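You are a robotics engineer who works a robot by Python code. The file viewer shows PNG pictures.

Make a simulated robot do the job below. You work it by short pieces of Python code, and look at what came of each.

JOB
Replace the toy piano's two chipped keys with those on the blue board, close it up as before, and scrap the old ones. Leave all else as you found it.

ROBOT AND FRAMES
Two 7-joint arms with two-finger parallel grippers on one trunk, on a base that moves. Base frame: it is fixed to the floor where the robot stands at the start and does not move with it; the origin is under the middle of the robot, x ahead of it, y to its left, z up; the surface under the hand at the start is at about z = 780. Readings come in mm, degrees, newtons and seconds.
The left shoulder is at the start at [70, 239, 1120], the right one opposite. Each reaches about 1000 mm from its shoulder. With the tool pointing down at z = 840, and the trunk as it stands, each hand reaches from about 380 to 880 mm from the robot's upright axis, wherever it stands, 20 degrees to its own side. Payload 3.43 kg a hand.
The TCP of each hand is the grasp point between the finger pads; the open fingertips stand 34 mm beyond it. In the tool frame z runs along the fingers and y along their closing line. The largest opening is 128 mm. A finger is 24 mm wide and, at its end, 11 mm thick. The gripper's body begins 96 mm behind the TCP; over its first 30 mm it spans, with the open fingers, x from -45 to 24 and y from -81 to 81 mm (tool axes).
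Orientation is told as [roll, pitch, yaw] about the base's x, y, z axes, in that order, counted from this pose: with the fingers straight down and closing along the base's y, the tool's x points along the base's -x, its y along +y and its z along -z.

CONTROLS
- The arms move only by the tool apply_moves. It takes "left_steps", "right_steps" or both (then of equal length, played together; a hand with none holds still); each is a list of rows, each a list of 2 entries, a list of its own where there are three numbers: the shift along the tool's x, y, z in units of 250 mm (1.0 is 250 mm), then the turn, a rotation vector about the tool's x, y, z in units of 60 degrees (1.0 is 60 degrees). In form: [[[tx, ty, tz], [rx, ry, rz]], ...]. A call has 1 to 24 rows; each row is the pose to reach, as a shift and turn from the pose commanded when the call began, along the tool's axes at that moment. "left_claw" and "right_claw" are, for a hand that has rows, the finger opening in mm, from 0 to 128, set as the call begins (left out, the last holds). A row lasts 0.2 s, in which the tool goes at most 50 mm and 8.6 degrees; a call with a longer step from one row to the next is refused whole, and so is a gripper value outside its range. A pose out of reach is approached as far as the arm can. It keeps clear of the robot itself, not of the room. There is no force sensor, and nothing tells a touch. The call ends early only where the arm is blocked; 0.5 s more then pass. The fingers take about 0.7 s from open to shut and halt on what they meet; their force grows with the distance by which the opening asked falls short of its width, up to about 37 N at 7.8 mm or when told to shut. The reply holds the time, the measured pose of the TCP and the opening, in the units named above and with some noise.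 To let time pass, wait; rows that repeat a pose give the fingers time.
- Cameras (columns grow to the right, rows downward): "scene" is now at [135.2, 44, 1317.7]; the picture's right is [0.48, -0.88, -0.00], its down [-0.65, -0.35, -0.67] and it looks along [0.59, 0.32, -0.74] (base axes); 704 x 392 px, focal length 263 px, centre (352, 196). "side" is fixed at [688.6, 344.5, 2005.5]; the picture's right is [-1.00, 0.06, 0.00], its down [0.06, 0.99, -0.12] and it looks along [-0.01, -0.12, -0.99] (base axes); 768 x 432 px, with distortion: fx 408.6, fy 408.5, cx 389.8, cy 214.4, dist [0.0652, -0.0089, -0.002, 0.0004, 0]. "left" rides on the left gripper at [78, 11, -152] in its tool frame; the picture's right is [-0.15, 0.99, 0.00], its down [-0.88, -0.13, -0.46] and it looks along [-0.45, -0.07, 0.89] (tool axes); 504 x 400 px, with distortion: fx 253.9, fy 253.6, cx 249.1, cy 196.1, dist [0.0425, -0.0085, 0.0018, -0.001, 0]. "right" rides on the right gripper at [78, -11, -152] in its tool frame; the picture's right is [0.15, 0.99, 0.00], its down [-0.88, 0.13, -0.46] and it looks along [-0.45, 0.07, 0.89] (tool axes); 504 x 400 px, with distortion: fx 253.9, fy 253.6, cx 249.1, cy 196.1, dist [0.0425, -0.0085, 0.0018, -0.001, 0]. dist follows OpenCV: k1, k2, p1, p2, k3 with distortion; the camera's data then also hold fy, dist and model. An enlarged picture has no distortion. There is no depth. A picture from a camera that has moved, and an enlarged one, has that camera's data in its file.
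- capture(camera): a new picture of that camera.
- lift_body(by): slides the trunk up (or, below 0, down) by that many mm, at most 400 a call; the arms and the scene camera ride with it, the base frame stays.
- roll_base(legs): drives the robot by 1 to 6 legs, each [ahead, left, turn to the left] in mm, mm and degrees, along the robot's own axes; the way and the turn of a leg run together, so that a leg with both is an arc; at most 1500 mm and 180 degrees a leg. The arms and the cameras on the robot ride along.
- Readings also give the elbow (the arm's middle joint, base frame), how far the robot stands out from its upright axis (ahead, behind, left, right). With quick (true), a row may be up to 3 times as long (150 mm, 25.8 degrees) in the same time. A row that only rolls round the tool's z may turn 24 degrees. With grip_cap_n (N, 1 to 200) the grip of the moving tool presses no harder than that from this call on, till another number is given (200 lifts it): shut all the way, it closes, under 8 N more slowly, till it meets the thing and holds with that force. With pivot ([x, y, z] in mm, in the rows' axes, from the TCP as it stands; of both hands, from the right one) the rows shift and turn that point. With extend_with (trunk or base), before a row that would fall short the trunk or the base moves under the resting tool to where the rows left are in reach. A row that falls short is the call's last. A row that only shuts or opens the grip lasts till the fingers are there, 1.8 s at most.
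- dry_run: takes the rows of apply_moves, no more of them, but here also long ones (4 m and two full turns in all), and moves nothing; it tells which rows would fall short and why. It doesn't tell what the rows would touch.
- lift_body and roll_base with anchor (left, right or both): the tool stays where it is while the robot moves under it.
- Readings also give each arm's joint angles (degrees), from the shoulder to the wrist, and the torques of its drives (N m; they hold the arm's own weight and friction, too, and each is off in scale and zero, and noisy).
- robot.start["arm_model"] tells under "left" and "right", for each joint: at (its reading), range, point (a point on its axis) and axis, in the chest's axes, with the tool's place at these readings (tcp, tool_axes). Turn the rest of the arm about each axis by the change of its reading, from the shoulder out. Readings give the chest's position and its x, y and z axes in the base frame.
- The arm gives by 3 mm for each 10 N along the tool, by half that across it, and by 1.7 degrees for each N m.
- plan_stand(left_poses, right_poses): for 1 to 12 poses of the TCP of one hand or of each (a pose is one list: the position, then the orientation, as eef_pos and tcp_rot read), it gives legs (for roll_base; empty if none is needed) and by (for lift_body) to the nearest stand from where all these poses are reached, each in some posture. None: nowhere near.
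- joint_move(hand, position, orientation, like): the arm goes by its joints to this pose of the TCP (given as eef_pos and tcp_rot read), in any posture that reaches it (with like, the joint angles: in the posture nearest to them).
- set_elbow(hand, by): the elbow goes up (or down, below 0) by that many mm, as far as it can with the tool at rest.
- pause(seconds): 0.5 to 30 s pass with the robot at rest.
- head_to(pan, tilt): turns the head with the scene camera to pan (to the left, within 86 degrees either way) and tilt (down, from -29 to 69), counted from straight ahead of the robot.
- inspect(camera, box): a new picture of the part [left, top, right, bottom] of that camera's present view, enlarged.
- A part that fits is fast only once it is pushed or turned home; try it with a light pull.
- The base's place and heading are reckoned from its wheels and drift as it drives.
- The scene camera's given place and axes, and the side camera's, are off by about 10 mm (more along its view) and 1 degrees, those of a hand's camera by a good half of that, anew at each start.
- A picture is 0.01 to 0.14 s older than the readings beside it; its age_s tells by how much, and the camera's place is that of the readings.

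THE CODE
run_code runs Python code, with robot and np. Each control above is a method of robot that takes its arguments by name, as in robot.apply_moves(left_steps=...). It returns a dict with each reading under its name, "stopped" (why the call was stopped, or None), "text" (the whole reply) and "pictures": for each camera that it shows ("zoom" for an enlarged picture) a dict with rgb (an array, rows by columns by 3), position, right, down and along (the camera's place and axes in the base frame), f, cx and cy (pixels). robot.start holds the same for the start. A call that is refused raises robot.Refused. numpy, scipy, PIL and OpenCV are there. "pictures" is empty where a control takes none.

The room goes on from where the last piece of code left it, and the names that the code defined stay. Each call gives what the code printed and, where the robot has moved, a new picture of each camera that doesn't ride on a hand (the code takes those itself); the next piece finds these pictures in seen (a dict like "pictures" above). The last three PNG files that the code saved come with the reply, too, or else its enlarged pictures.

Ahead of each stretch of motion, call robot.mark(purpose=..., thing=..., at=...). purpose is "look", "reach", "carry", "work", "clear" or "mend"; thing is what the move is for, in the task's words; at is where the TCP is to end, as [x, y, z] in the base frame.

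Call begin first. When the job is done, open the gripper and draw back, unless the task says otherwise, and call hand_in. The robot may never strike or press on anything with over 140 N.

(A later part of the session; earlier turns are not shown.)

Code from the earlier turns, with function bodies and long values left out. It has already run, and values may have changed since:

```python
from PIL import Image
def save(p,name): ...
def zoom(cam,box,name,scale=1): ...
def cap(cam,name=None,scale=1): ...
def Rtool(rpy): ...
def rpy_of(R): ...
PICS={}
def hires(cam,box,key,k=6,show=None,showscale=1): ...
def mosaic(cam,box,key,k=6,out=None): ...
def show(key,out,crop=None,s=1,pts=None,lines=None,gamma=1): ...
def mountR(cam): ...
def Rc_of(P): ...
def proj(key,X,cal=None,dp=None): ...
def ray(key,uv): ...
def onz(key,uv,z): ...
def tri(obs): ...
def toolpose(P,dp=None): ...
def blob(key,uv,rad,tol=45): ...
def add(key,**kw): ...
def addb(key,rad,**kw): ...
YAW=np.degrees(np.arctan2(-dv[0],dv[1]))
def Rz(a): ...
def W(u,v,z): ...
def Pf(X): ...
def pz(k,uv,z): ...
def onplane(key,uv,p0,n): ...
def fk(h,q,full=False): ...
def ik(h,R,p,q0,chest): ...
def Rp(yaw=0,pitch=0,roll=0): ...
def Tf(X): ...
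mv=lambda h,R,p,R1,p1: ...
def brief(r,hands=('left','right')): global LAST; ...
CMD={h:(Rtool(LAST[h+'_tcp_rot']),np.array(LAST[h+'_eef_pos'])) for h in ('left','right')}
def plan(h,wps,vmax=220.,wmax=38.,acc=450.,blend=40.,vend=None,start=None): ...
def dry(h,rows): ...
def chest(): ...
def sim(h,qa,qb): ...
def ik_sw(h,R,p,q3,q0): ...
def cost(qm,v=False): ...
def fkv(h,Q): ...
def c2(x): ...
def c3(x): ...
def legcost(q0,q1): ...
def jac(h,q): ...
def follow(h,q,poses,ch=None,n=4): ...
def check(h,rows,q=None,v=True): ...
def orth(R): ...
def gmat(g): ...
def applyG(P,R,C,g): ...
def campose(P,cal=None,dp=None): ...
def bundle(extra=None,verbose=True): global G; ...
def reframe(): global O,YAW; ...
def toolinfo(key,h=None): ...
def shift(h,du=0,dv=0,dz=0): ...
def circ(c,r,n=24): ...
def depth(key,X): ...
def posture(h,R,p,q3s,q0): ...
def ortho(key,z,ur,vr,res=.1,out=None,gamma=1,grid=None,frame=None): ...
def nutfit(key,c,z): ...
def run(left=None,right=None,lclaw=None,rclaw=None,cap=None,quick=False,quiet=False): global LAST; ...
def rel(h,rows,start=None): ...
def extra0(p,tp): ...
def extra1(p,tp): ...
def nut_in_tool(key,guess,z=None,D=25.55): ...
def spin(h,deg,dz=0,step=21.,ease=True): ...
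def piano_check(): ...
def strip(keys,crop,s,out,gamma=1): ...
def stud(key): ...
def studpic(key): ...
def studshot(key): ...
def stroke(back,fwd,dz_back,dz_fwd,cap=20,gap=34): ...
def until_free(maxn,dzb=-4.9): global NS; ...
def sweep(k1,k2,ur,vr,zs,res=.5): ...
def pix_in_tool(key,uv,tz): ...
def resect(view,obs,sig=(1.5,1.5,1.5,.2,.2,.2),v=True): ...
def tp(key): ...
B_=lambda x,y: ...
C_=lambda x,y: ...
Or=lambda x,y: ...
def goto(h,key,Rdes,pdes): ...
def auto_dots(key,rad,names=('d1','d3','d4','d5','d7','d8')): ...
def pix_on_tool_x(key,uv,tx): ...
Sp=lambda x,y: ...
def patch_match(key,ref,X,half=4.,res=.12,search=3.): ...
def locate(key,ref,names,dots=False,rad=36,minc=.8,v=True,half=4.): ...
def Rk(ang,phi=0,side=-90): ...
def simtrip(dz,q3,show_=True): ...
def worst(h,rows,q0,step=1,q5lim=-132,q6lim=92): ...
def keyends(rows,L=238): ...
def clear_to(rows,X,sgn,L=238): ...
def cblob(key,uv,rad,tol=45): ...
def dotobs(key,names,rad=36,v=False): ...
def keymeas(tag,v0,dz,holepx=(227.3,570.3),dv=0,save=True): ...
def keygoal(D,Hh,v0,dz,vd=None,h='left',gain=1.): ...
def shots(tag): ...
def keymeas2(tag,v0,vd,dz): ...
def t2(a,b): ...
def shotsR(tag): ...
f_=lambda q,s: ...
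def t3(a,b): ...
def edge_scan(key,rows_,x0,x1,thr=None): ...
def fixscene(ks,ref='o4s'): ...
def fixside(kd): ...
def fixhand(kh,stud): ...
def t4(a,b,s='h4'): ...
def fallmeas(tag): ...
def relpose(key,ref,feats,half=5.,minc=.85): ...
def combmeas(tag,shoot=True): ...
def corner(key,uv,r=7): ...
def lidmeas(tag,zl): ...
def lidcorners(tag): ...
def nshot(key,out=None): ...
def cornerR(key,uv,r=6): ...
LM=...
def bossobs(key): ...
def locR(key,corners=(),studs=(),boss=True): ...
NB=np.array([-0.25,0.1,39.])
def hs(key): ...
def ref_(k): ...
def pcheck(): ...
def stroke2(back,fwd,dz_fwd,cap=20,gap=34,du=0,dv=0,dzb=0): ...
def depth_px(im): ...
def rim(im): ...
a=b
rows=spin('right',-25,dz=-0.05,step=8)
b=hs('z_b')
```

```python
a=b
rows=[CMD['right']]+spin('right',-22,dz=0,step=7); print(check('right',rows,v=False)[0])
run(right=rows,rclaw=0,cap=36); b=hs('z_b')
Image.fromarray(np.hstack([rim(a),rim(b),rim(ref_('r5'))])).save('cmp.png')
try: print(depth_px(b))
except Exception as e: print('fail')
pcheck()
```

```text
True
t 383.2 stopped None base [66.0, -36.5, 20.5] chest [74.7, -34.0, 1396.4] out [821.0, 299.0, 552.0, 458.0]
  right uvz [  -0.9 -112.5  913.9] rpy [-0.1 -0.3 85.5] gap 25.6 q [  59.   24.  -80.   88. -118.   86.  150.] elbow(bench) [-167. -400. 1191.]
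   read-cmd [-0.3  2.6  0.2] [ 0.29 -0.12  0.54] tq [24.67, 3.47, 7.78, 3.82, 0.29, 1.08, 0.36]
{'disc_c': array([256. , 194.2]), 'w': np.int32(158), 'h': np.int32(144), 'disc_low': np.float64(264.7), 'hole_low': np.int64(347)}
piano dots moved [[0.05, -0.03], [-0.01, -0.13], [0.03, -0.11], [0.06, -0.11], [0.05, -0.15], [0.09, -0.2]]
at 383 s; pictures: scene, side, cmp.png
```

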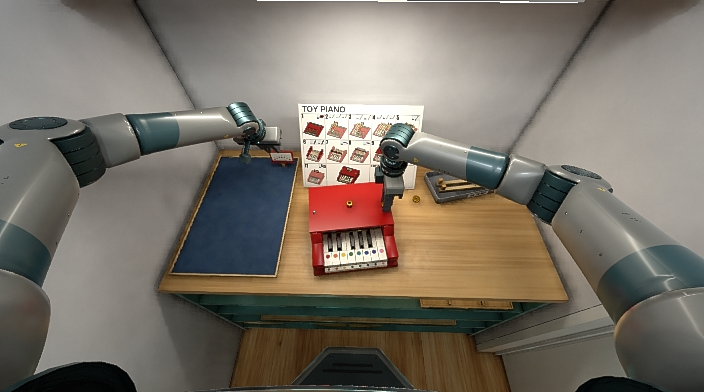

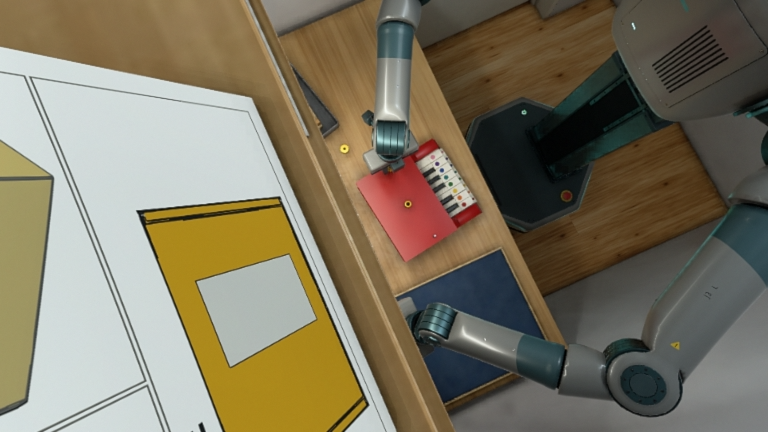

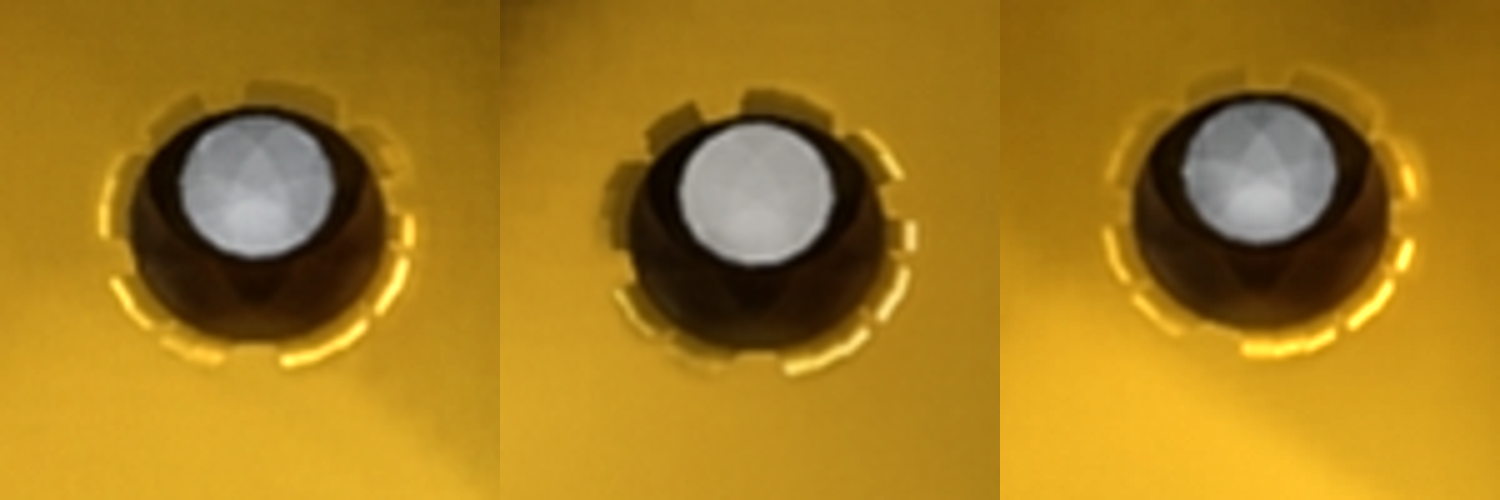

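```python
print({k:(Pf(v).round(2) if np.ndim(v)==1 else v) for k,v in LM.items()}); print(LM); print(NB)
```

```text
{'boss': array([ 15.65,   0.8 , 895.5 ]), 'sR': array([   0.05, -112.55,  888.9 ]), 'sL': array([  0.05, 112.3 , 888.9 ]), 'FR': array([ -64. , -128.7,  877.3]), 'BL': array([104.9, 130.6, 877.3]), 'BR': array([ 104.7, -128.6,  877.3]), 'FL': array([-64. , 130.6, 877.3]), 'N2': array([  75.45, -250.45,  795.9 ])}
{'boss': array([627.08205078, 192.49015687, 895.5       ]), 'sR': array([666.82056354,  85.19414994, 888.9       ]), 'sL': array([560.70937703, 283.43122669, 888.9       ]), 'FR': array([617.97293578,  40.72917202, 877.3       ]), 'BL': array([644.5133476 , 349.04606507, 877.3       ]), 'BR': array([766.65865394, 120.43022104, 877.3       ]), 'FL': array([495.60410917, 269.33879621, 877.3       ]), 'N2': array([798.37408014,  -0.80144454, 795.9       ])}
[-0.25  0.1  39.  ]
at 383 s; pictures: none, as the robot has not moved
```

```python
mosaic('scene',[370,150,470,230],'sN',k=6,out='a.png')
mosaic('side',[290,90,390,190],'dN',k=6,out='b.png')
R0_,p0_=CMD['right']; print(Pf(p0_))
R1=Rz(-8)@R0_
for y in (180,210,240,270):
    wps=[(Rp(85),W(0,-118,945),12),(Rp(85+(y-85)*.55),W(45,-205,940),30),(Rp(y),W(74.5,-252,880),30),(Rp(y),W(74.5,-252,850))]
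    rows=plan('right',wps,start=(R1,p0_),wmax=41); ok,Q,E=check('right',rows); print(y,ok)
```

```text
[  -0.6  -115.1   913.74]
right 16 rows; end q [  63.   25.  -88.   60. -107.   69.   30.] margins [104.  46.  59.  55.  46.  27.  17.] elbow b -435.0 -398.0 zmin 1192.0 end elbow [-157. -406. 1214.]
180 True
right 19 rows; end q [  64.   25.  -91.   60. -105.   68.    0.] margins [103.  46.  56.  55.  46.  27.  17.] elbow b -436.0 -399.0 zmin 1192.0 end elbow [-154. -406. 1220.]
210 True
right 23 rows; end q [  65.   25.  -93.   60. -103.   67.  -29.] margins [102.  46.  54.  55.  46.  27.  17.] elbow b -436.0 -399.0 zmin 1192.0 end elbow [-151. -406. 1225.]
240 True
right 27 rows; end q [  66.   24.  -96.   60. -102.   66.  -59.] margins [101.  46.  51.  55.  46.  27.  17.] elbow b -436.0 -399.0 zmin 1192.0 end elbow [-149. -406. 1230.]
270 True
at 383 s; pictures: a.png, b.png
```

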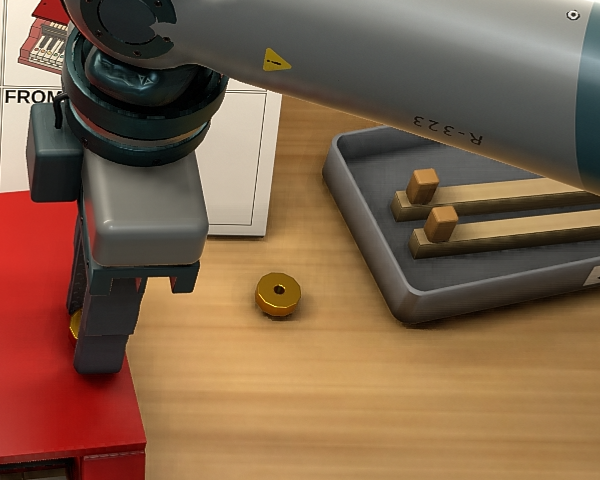

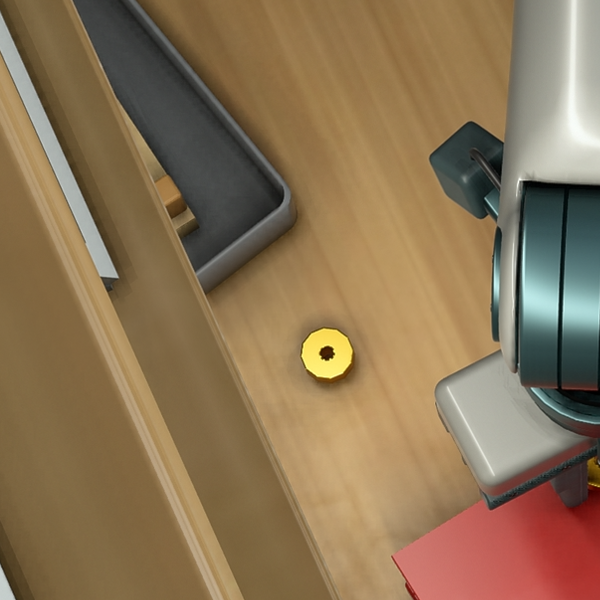

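```python
run(right=spin('right',-8,step=5,ease=False)); b=hs('z_fin')
print('torque',LAST['right_joint torques'][-1])
robot.mark(purpose='reach',thing='second brass nut',at=W(74.5,-252,819.6).round(1).tolist())
R_,p_=CMD['right']; y=240
wps=[(Rp(80),W(-0.6,-116,945),12),(Rp(80+(y-80)*.58),W(45,-205,942),30),(Rp(y),W(74.5,-252,880),30),(Rp(y),W(74.5,-252,848))]
rows=[CMD['right']]+plan('right',wps,wmax=41); assert check('right',rows)[0]
run(right=rows,rclaw=35)
mosaic('right',[190,90,320,200],'m1',k=6,out='a.png')
Image.fromarray(np.hstack([rim(b),rim(ref_('r5'))])).save('cmp.png'); pcheck()
```

```text
t 384.1 stopped None base [66.0, -36.5, 20.5] chest [74.8, -34.6, 1396.4] out [821.0, 299.0, 552.0, 457.0]
  right uvz [  -0.6 -114.6  915.1] rpy [-0.2  0.3 77.3] gap 25.5 q [  58.   23.  -79.   88. -120.   87.  158.] elbow(bench) [-170. -395. 1184.]
   read-cmd [-0.   0.5  1.4] [-0.34 -0.13  0.34] tq [24.77, 0.39, 8.54, 4.28, 0.59, 0.27, 0.26]
torque 0.26
right 25 rows; end q [  65.   24.  -93.   59. -104.   67.  -29.] margins [102.  46.  54.  55.  45.  26.  15.] elbow b -437.0 -396.0 zmin 1186.0 end elbow [-151. -405. 1224.]
t 390.3 stopped None base [66.0, -36.5, 20.5] chest [74.0, -34.7, 1393.9] out [820.0, 299.0, 552.0, 467.0]
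  right uvz [  74.1 -250.2  849.9] rpy [   0.1    0.  -119.9] gap 35.3 q [  65.   25.  -93.   62. -104.   68.  -28.] elbow(bench) [-156. -411. 1225.]
   read-cmd [-0.4  1.8  1.9] [-0.05 -0.09  0.14] tq [28.72, 2.98, 7.4, 1.85, -0.03, -0.14, 0.12]
piano dots moved [[0.04, -0.03], [-0.01, -0.14], [0.03, -0.11], [0.06, -0.12], [0.05, -0.15], [0.09, -0.21]]
at 390 s; pictures: scene, side, a.png, cmp.png
```

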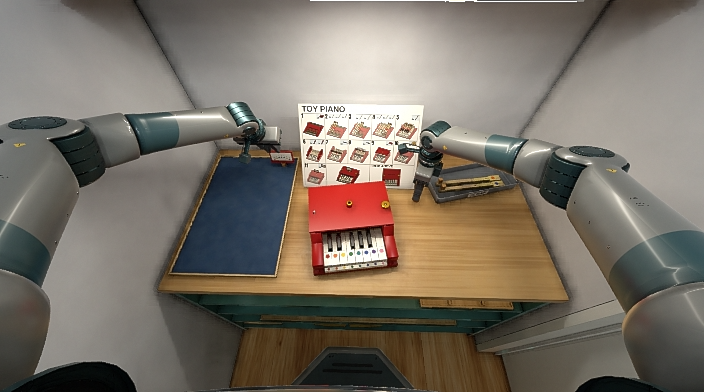

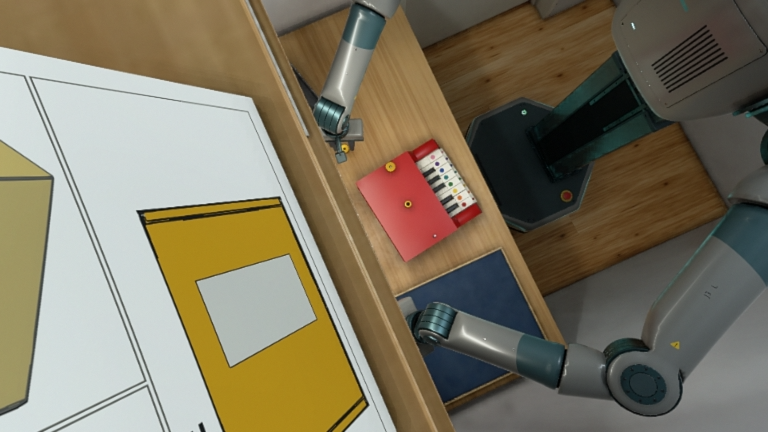

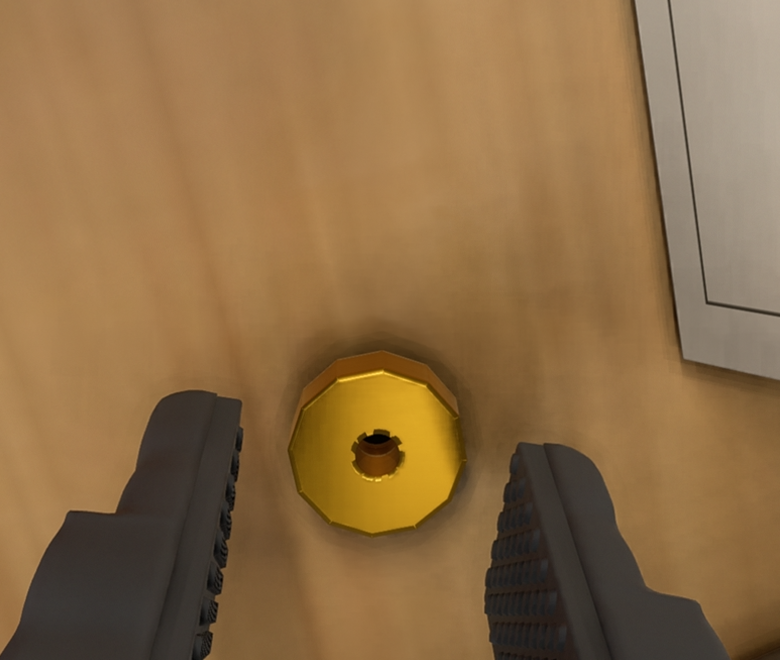

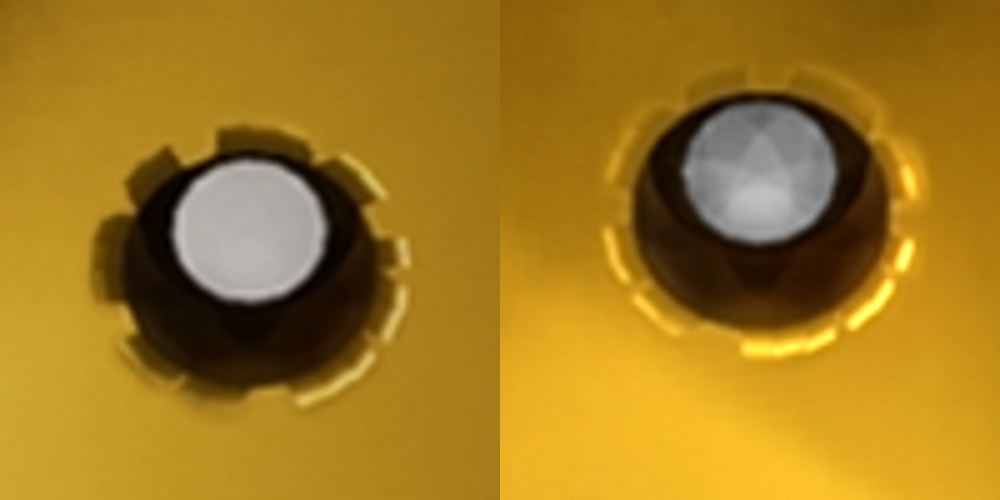

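```python
show('m1','a.png',crop=(270,330,490,560),s=4)
V=np.array([(383,370),(426,385),(458,417),(466,461),(450,502),(415,527),(372,535),(331,522),(300,492),(289,450),(303,409),(337,378)],float)
for tz in (53.5,54.5,55.5):
    X=np.array([pix_in_tool('m1',v,tz) for v in V]); c=X.mean(0); d=X-c
    ang=np.degrees(np.arctan2(d[:,1],d[:,0])); print(tz,c.round(2),np.hypot(d[:,0],d[:,1]).mean().round(2),(np.degrees(np.angle(np.exp(12j*np.radians(ang)).mean()))/12).round(1))
print(tp('m1'))
```

```text
53.5 [-0.   1.9 53.5] 12.99 -5.6
54.5 [-0.36  1.97 54.5 ] 13.05 -5.6
55.5 [-0.72  2.04 55.5 ] 13.11 -5.6
tool [  73.84 -248.83  852.06] [   0.18   -0.31 -119.97] cmd [  74.5 -252.   848. ]
(array([[ 0.0315838 ,  0.99949652,  0.0030298 ],
       [ 0.9994868 , -0.03156698, -0.00544703],
       [-0.00534865,  0.00320028, -0.99998057]]), array([796.19145418,  -0.13515592, 852.05535031]))
at 390 s; pictures: a.png
```

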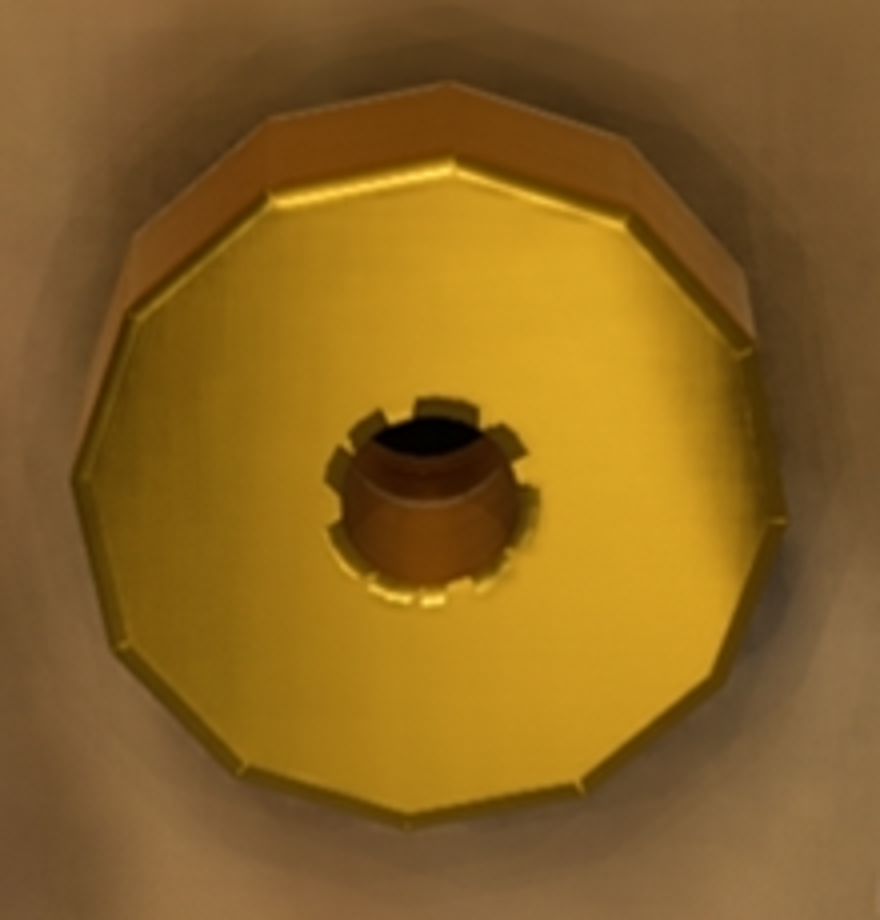

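```python
Rt,pt=toolpose(PICS['m1']); d=Rt@np.array([-0.4,2.0,0]); d[2]=0
pg=CMD['right'][1]+d; pg[2]=819.3; print(Pf(pg))
pm=pg.copy(); pm[2]=836
rows=plan('right',[(Rp(256),pm,8),(Rp(260.6),pg,None,50)],vmax=90); assert check('right',rows)[0]
run(right=rows); nshot('m2','a.png')
```

```text
[  76.03279159 -253.34553967  819.3       ]
right 5 rows; end q [  63.   22.  -94.   54. -103.   64.  -53.] margins [105.  45.  53.  52.  60.  48. 119.] elbow b -404.0 -389.0 zmin 1208.0 end elbow [-153. -389. 1208.]
t 391.7 stopped None base [66.0, -36.5, 20.5] chest [74.0, -34.6, 1393.9] out [820.0, 299.0, 551.0, 452.0]
  right uvz [  76.6 -252.6  820.3] rpy [  0.1  -0.3 -99.4] gap 35.3 q [  64.   23.  -94.   56. -104.   64.  -51.] elbow(bench) [-158. -396. 1213.]
   read-cmd [0.6 0.8 1. ] [-0.31 -0.05  0.04] tq [28.72, 1.87, 6.76, 0.94, 0.0, -0.13, -0.02]
at 392 s; pictures: scene, side, a.png
```

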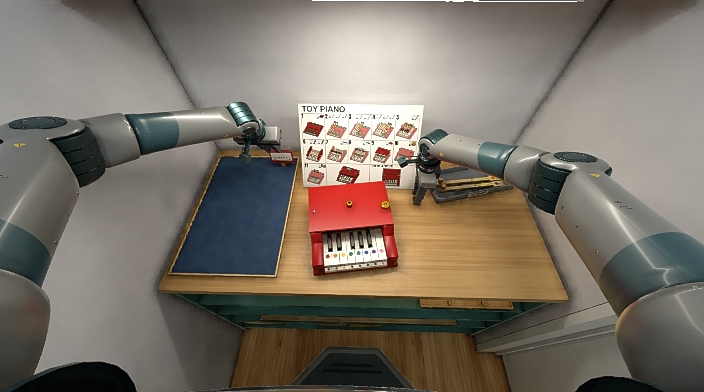

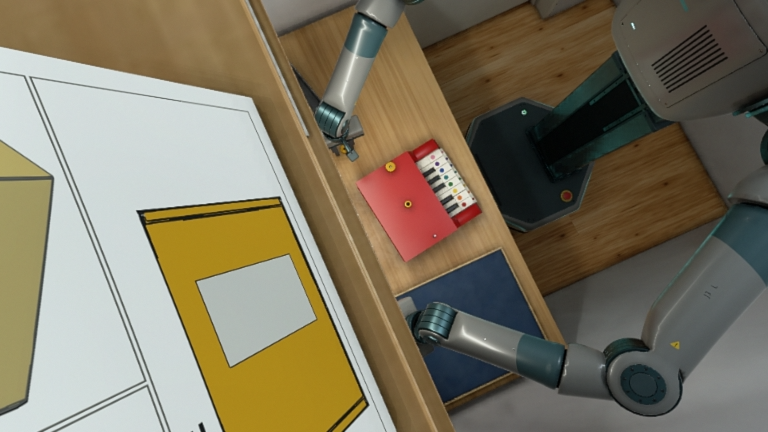

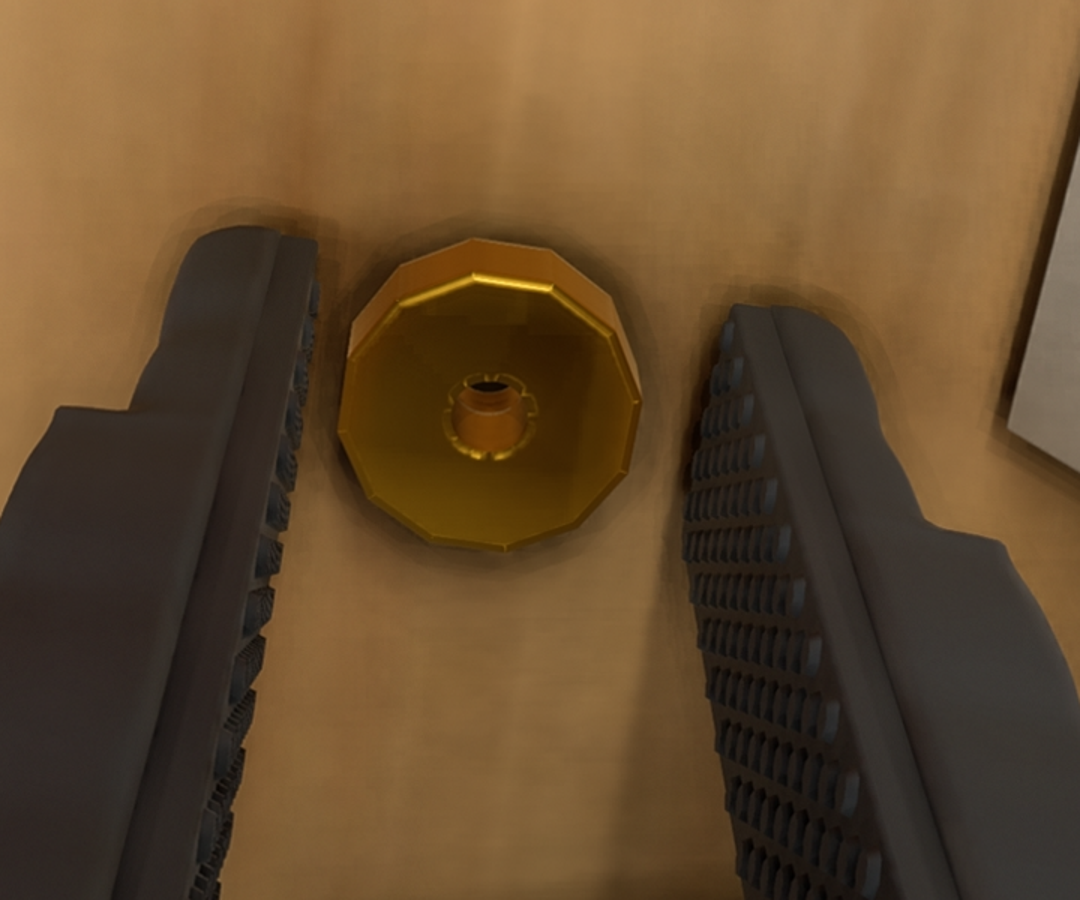

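```python
V=np.array([(472,272),(553,283),(616,331),(642,402),(628,474),(578,527),(505,550),(429,543),(369,498),(338,430),(349,357),(398,299)],float)/1.5
def poly(key,V,tzs):
    for tz in tzs:
        X=np.array([pix_in_tool(key,v,tz) for v in V]); c=X.mean(0); d=X-c
        ang=np.degrees(np.arctan2(d[:,1],d[:,0])); print(tz,c.round(2),np.hypot(d[:,0],d[:,1]).mean().round(2),(np.degrees(np.angle(np.exp(12j*np.radians(ang)).mean()))/12).round(1))
poly('m2',V,(24,25,26)); print(pix_in_tool('m2',(336.5,290),25))
```

```text
24 [ 1.73 -1.54 24.  ] 13.2 -15.0
25 [ 1.32 -1.47 25.  ] 13.27 -15.0
26 [ 0.91 -1.41 26.  ] 13.34 -15.0
[-0.24904705  0.1027973  25.        ]
at 392 s; pictures: none, as the robot has not moved
```

```python
run(right=[CMD['right']]*2,rclaw=0,cap=30); nshot('m3')
robot.mark(purpose='carry',thing='second brass nut',at=W(0,110.5,919.6).round(1).tolist())
rows=plan('right',[(CMD['right'][0],shift('right',dz=22))],vmax=45,acc=150)
run(right=rows); nshot('m4')
Image.fromarray(np.hstack([PICS['m3']['rgb'],PICS['m4']['rgb']])).save('a.png')
```

```text
t 392.7 stopped None base [66.0, -36.5, 20.5] chest [73.9, -34.6, 1393.9] out [820.0, 299.0, 552.0, 450.0]
  right uvz [  77.2 -252.4  820. ] rpy [  0.   -0.1 -99.3] gap 24.7 q [  64.   23.  -94.   56. -103.   64.  -52.] elbow(bench) [-153. -395. 1214.]
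   read-cmd [1.1 1.  0.7] [-0.1   0.02  0.14] tq [28.8, 1.89, 6.69, 1.1, 0.05, 0.1, 0.08]
t 394.0 stopped None base [66.0, -36.5, 20.5] chest [74.1, -34.6, 1393.8] out [821.0, 299.0, 552.0, 463.0]
  right uvz [  75.9 -251.9  841.8] rpy [  0.   -0.3 -99.4] gap 24.7 q [  65.   25.  -94.   60. -104.   66.  -50.] elbow(bench) [-153. -408. 1221.]
   read-cmd [-0.1  1.4  0.5] [-0.3   0.05  0.04] tq [30.05, 1.93, 7.65, 1.61, 0.05, 0.05, 0.12]
at 394 s; pictures: scene, side, a.png
```

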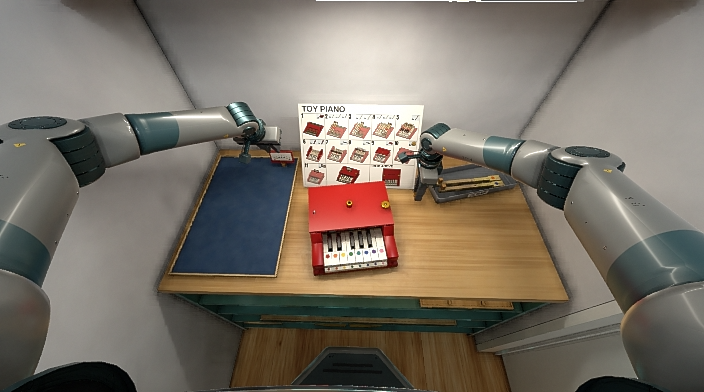

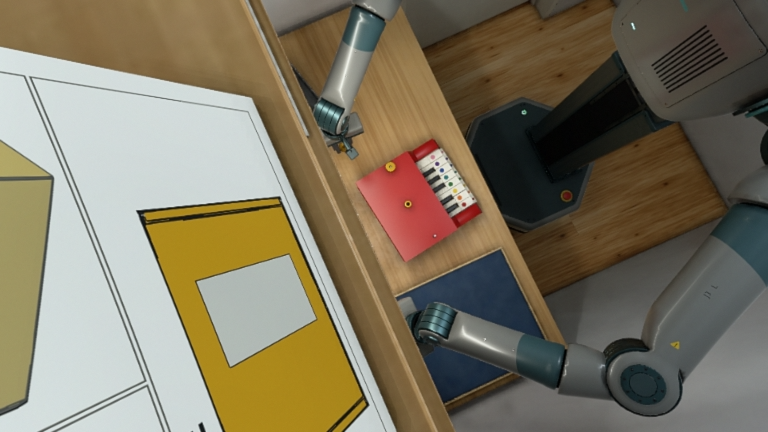

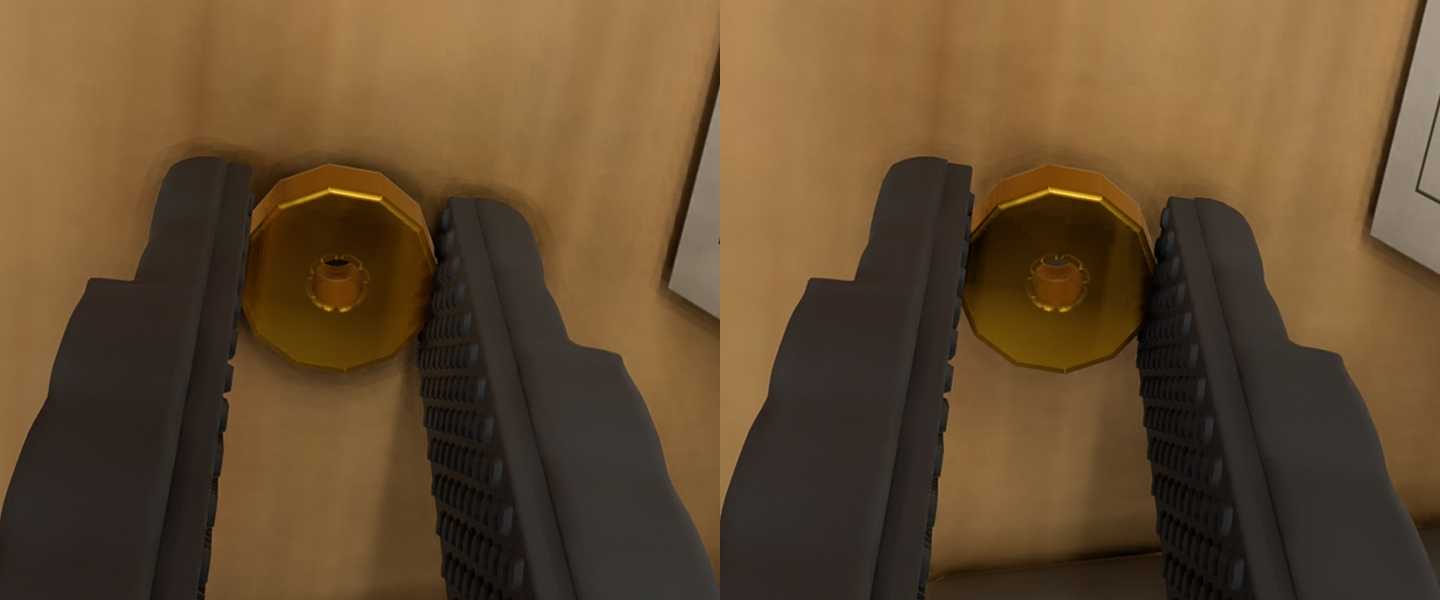

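```python
RL,pL=CMD['left']
for nm,x in (('cam',(78,11,-152)),('body-y',(0,-81,-110)),('body+y',(0,81,-110)),('wrist',(0,0,-250)),('wrist2',(0,0,-320))):
    X=Pf(pL+RL@np.array(x,float)); print(nm,X.round(),'dist to stud axis',np.hypot(X[0],X[1]-112).round())
Rc,pc=chest()
print([Pf(Rc@x+pc).round().tolist() for x in fk('left',np.array(LAST['left_joint angles']),True)[2]])
R_,p_=CMD['right']; u0=Pf(p_)
for yE in (400,408):
    wps=[(Rp(260.6+35),W(u0[0]-2,u0[1]+4,945),28),(Rp(260.6+85),W(35,-70,954),40),(Rp(yE-10),W(-0.8,110.3,952),14),(Rp(yE),W(-0.8,110.3,930),None,60)]
    rows=plan('right',wps,wmax=40); ok,Q,E=check('right',rows); print(ok)
print([Pf(r[1]).round().tolist() for r in rows])
print([Pf(Rc@x+pc).round().tolist() for x in fk('right',Q[-1],True)[2]])
```

```text
cam [  99.  277. 1040.] dist to stud axis 193.0
body-y [ 174.  173. 1042.] dist to stud axis 185.0
body+y [ 197.  334. 1042.] dist to stud axis 297.0
wrist [ 116.  263. 1164.] dist to stud axis 191.0
wrist2 [  82.  268. 1224.] dist to stud axis 176.0
[[-493.0, 214.0, 1394.0], [-483.0, 289.0, 1394.0], [-375.0, 353.0, 1365.0], [-110.0, 473.0, 1285.0], [-21.0, 421.0, 1240.0], [119.0, 262.0, 1154.0], [146.0, 258.0, 1106.0]]
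right 20 rows; end q [  74.   -4. -104.   71. -102.   73. -149.] margins [94. 19. 43. 57. 61. 40. 23.] elbow b -436.0 -199.0 zmin 1225.0 end elbow [-110. -199. 1268.]
True
right 21 rows; end q [  74.   -4. -104.   71. -101.   73. -157.] margins [94. 19. 43. 57. 61. 40. 15.] elbow b -436.0 -199.0 zmin 1225.0 end elbow [-110. -199. 1270.]
True
[[76.0, -253.0, 849.0], [75.0, -252.0, 871.0], [75.0, -251.0, 894.0], [75.0, -250.0, 916.0], [73.0, -245.0, 935.0], [70.0, -229.0, 946.0], [64.0, -202.0, 947.0], [58.0, -174.0, 949.0], [52.0, -147.0, 950.0], [46.0, -119.0, 952.0], [40.0, -92.0, 953.0], [34.0, -65.0, 953.0], [29.0, -38.0, 954.0], [24.0, -12.0, 953.0], [18.0, 14.0, 953.0], [13.0, 41.0, 953.0], [8.0, 67.0, 952.0], [3.0, 93.0, 952.0], [-1.0, 109.0, 947.0], [-1.0, 110.0, 936.0], [-1.0, 110.0, 930.0]]
[[-537.0, -110.0, 1394.0], [-548.0, -185.0, 1394.0], [-424.0, -194.0, 1359.0], [-136.0, -182.0, 1270.0], [-73.0, -97.0, 1232.0], [-1.0, 110.0, 1166.0], [-1.0, 110.0, 1111.0]]
at 394 s; pictures: none, as the robot has not moved
```

```python
yE=406
wps=[(Rp(260.6+35),W(u0[0]-2,u0[1]+4,945),28),(Rp(260.6+85),W(35,-70,954),40),(Rp(yE-10),W(-0.3,110.6,952),14),(Rp(yE),W(-0.3,110.6,930),None,50)]
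rows=plan('right',wps,wmax=40,acc=350); assert check('right',rows)[0]
run(right=rows); nshot('m5'); mosaic('right',[20,0,490,290],'m5w',k=3)
show('m5w','a.png',pts=[proj('m5w',LM[k]) for k in ('boss','FL','BL','sL','BR','FR')])
```

```text
right 21 rows; end q [  74.   -4. -104.   71. -101.   73. -155.] margins [94. 19. 43. 57. 61. 40. 17.] elbow b -435.0 -198.0 zmin 1224.0 end elbow [-110. -198. 1270.]
t 398.7 stopped None base [66.0, -36.5, 20.5] chest [72.9, -33.0, 1397.2] out [821.0, 299.0, 552.0, 300.0]
  right uvz [ -1.4 109.2 930.7] rpy [-0.2  0.1 45.9] gap 24.7 q [  74.   -3. -104.   73. -102.   73. -154.] elbow(bench) [-111. -203. 1274.]
   read-cmd [-1.1 -1.4  0.7] [-0.21 -0.07 -0.06] tq [27.77, -2.95, 8.25, 1.29, 0.04, -0.09, 0.05]
at 399 s; pictures: scene, side, a.png
```

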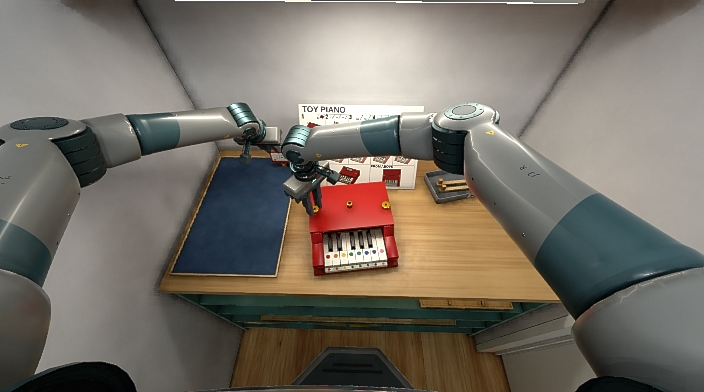

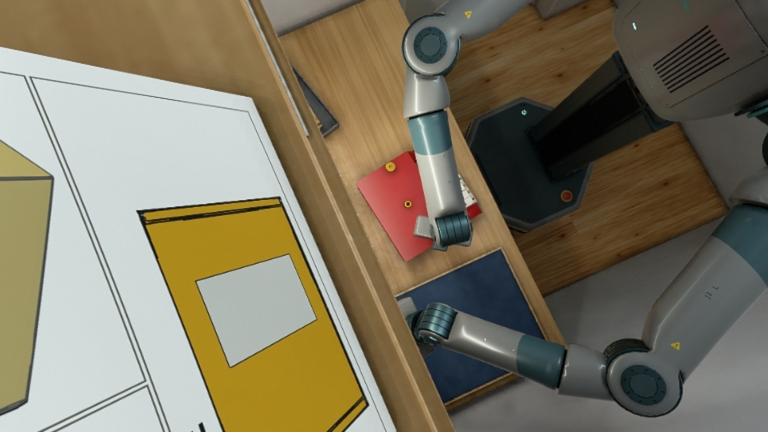

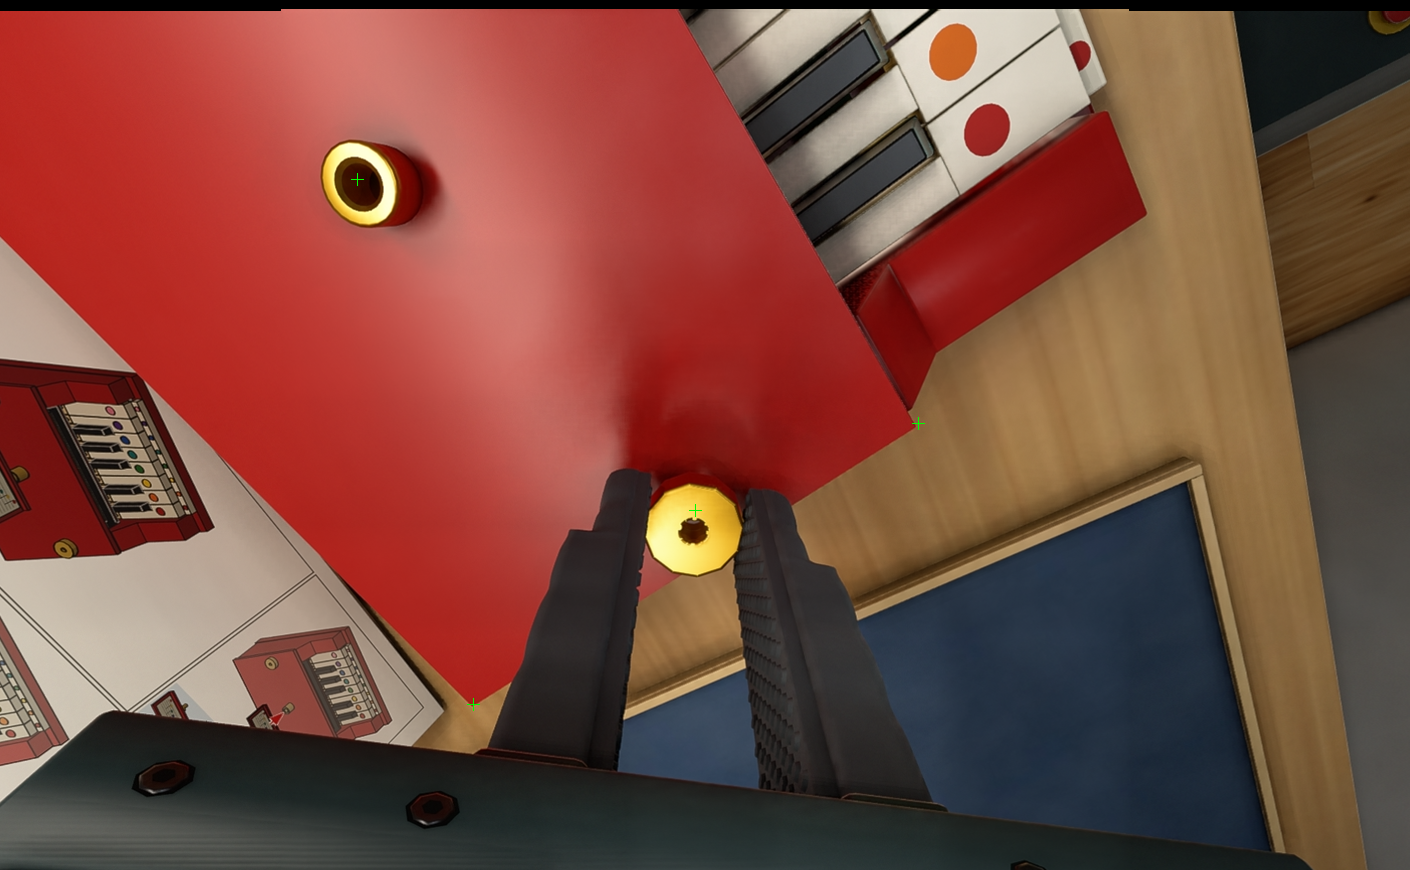

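```python
Rt,pt=locR('m5w',corners=('FL','BL'))
show('m5','a.png',crop=(200,160,480,420),s=4)
show('m5w','b.png',pts=[proj('m5w',LM[k]) for k in ('boss','FL','BL','sL')])
```

```text
resect m5w [ 0.19 -0.33 -1.24  0.04  0.07 -0.03] res [[0.2, 0.9], [-1.1, -0.2], [0.1, -0.3], [1.1, -0.2]]
tool [ -0.31 111.26 932.19] [-0.11 -0.04 46.02] cmd [ -0.3 110.6 930. ]
at 399 s; pictures: a.png, b.png
```

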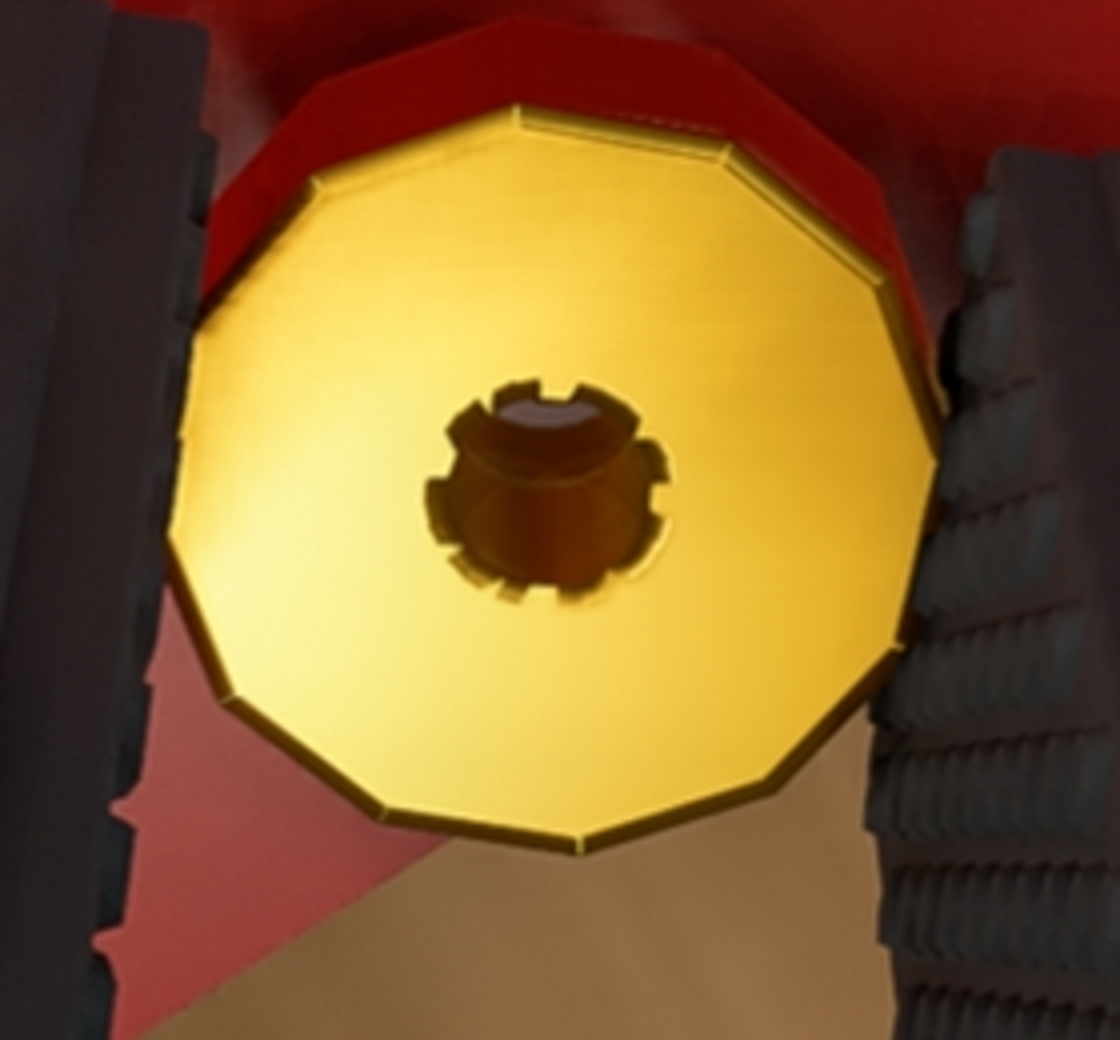

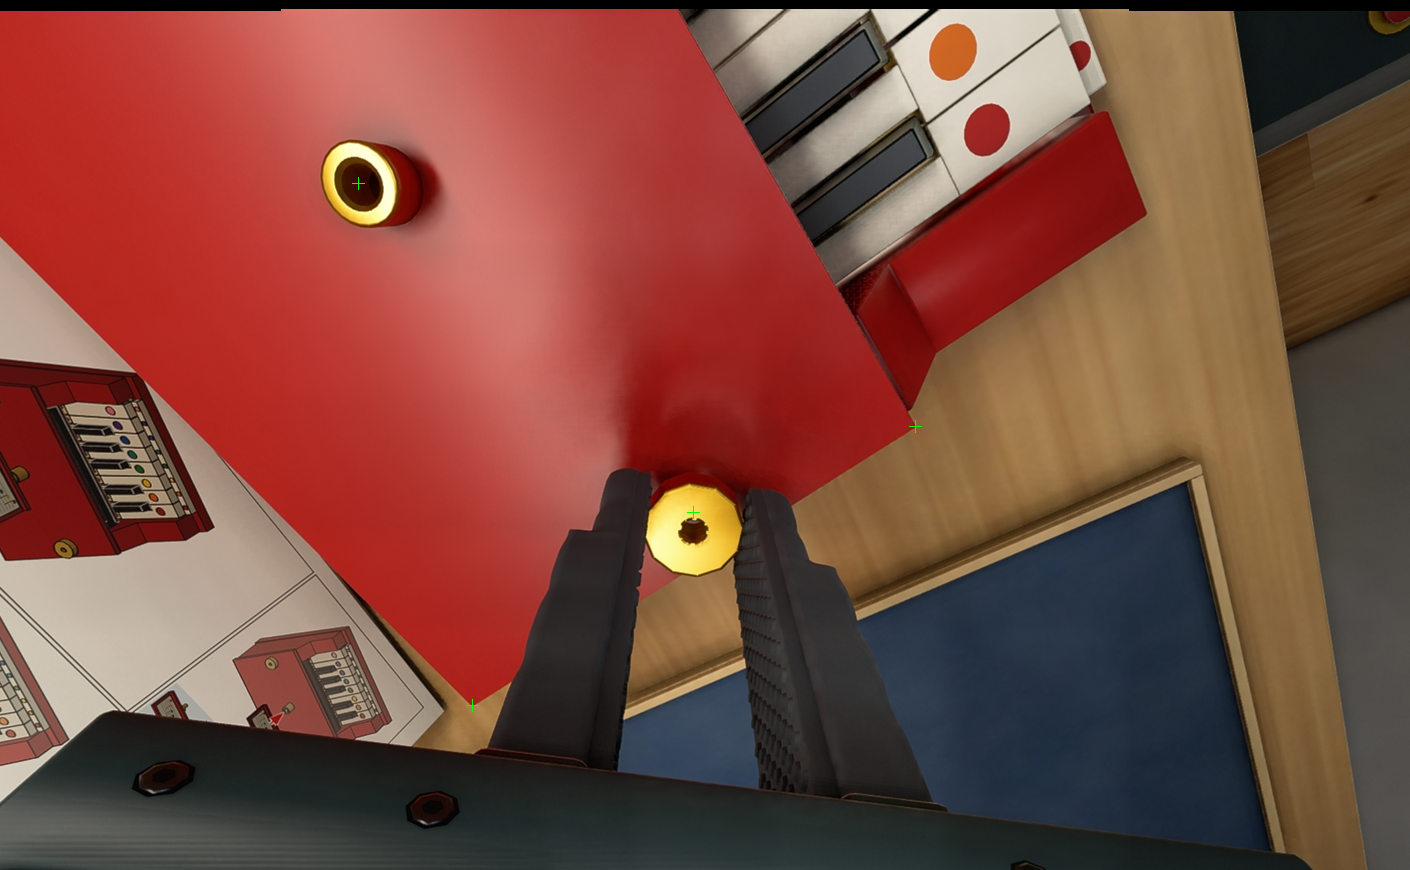

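```python
V=np.array([(517,106),(732,145),(888,275),(946,463),(906,652),(772,795),(580,856),(381,820),(219,704),(166,535),(190,332),(312,178)],float)/4+[200,160]
poly('m5',V,(24,24.8,25.5))
c=np.array([pix_in_tool('m5',v,24.8) for v in V]).mean(0); NB2=np.array([c[0],c[1],38.6])
X=Pf(pt+Rt@NB2); print('nut bottom',X.round(2),'stud',Pf(LM['sL']),'trim',(Pf(LM['sL'])-X).round(2))
```

```text
24 [ 1.09  0.03 24.  ] 13.07 -13.7
24.8 [ 0.76  0.09 24.8 ] 13.13 -13.7
25.5 [ 0.48  0.14 25.5 ] 13.18 -13.7
nut bottom [ -0.84 110.74 893.59] stud [  0.05 112.3  888.9 ] trim [ 0.89  1.56 -4.69]
at 399 s; pictures: none, as the robot has not moved
```

```python
R_,p_=CMD['right']; pg=shift('right',0.7,1.1,-3.3)
run(right=[(R_,p_+(pg-p_)*s) for s in (.25,.6,.9,1)])
nshot('m6'); mosaic('right',[20,0,490,290],'m6w',k=3)
Rt,pt=locR('m6w',corners=('FL','BL'))
X=Pf(pt+Rt@NB2); print('nut bottom',X.round(2),'trim',(Pf(LM['sL'])-X).round(2))
show('m6','a.png',crop=(200,160,480,420),s=3)
```

```text
t 399.9 stopped None base [66.0, -36.5, 20.5] chest [72.8, -33.1, 1397.2] out [820.0, 299.0, 552.0, 301.0]
  right uvz [ -0.5 113.4 927.4] rpy [-0.2  0.1 45.9] gap 24.7 q [  74.   -4. -105.   72. -102.   73. -154.] elbow(bench) [-112. -196. 1276.]
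   read-cmd [-0.9  1.7  0.7] [-0.21 -0.07 -0.06] tq [27.72, -2.55, 8.49, 1.2, -0.01, -0.05, 0.06]
resect m6w [ 0.01 -0.33 -1.85  0.07  0.08 -0.04] res [[0.3, 0.9], [-1.2, -0.1], [0.0, -0.4], [1.1, -0.2]]
tool [ -0.17 114.44 928.94] [-0.24  0.01 45.95] cmd [  0.4 111.7 926.7]
nut bottom [ -0.66 113.84 890.34] trim [ 0.71 -1.54 -1.44]
at 400 s; pictures: scene, side, a.png
```

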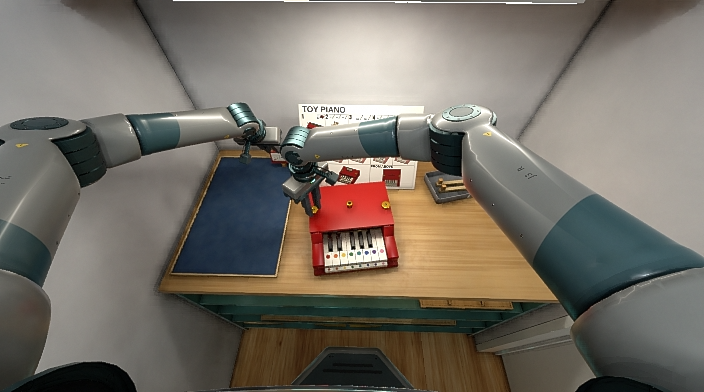

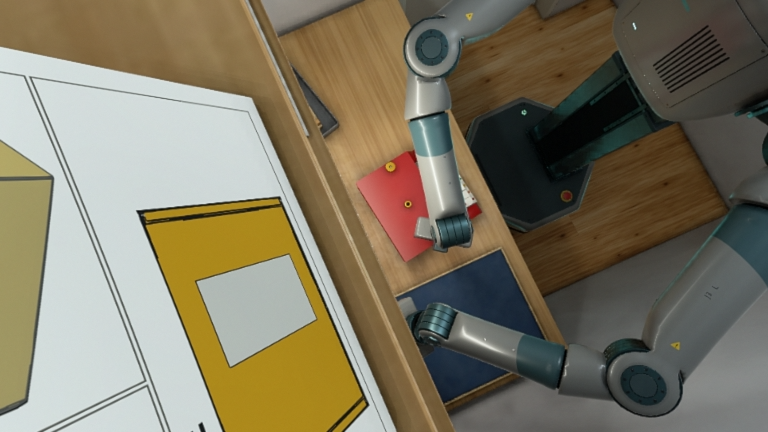

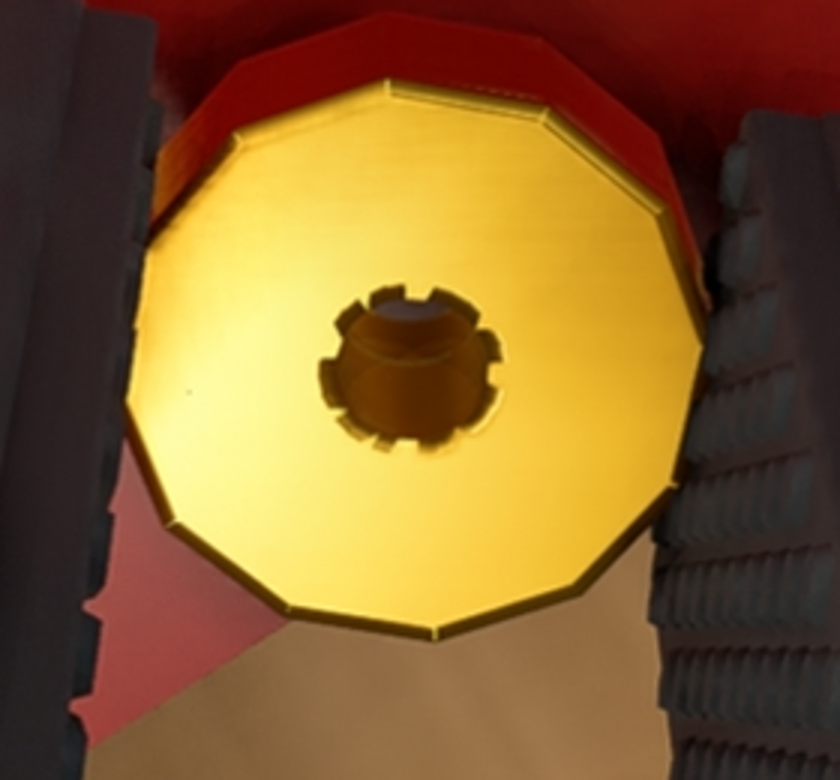

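```python
R_,p_=CMD['right']; p1=shift('right',0.5,-0.7,-0.3); p2=p1.copy(); p2[2]=918.4
rows=[(R_,(p_+p1)/2),(R_,p1)]+[(R_,p1+(p2-p1)*s) for s in (.12,.3,.5,.7,.88,1)]
run(right=rows)
a=hs('z_a'); nshot('m7'); mosaic('right',[20,0,490,290],'m7w',k=3)
Rt,pt=locR('m7w',corners=('FL','BL'))
X=Pf(pt+Rt@NB2); print('nut bottom',X.round(2),'trim',(Pf(LM['sL'])-X).round(2))
show('m7','a.png',crop=(200,160,480,420),s=3)
```

```text
t 401.9 stopped None base [66.0, -36.5, 20.5] chest [73.2, -33.8, 1397.4] out [820.0, 299.0, 552.0, 302.0]
  right uvz [ -0.3 111.7 918.8] rpy [-0.2  0.2 45.9] gap 24.2 q [  74.   -4. -105.   71. -102.   72. -155.] elbow(bench) [-116. -196. 1268.]
   read-cmd [-1.2  0.7  0.4] [-0.28 -0.   -0.06] tq [25.17, -4.11, 7.48, 1.24, 0.11, -0.71, 0.07]
resect m7w [-0.02  0.03 -1.15 -0.03  0.02 -0.07] res [[0.1, 1.2], [-1.0, -0.2], [0.2, -0.5], [1.0, -0.0]]
tool [  0.15 112.48 921.3 ] [-0.13  0.08 45.95] cmd [  0.9 111.  918.4]
nut bottom [ -0.43 111.9  882.7 ] trim [0.48 0.4  6.2 ]
at 402 s; pictures: scene, side, a.png
```

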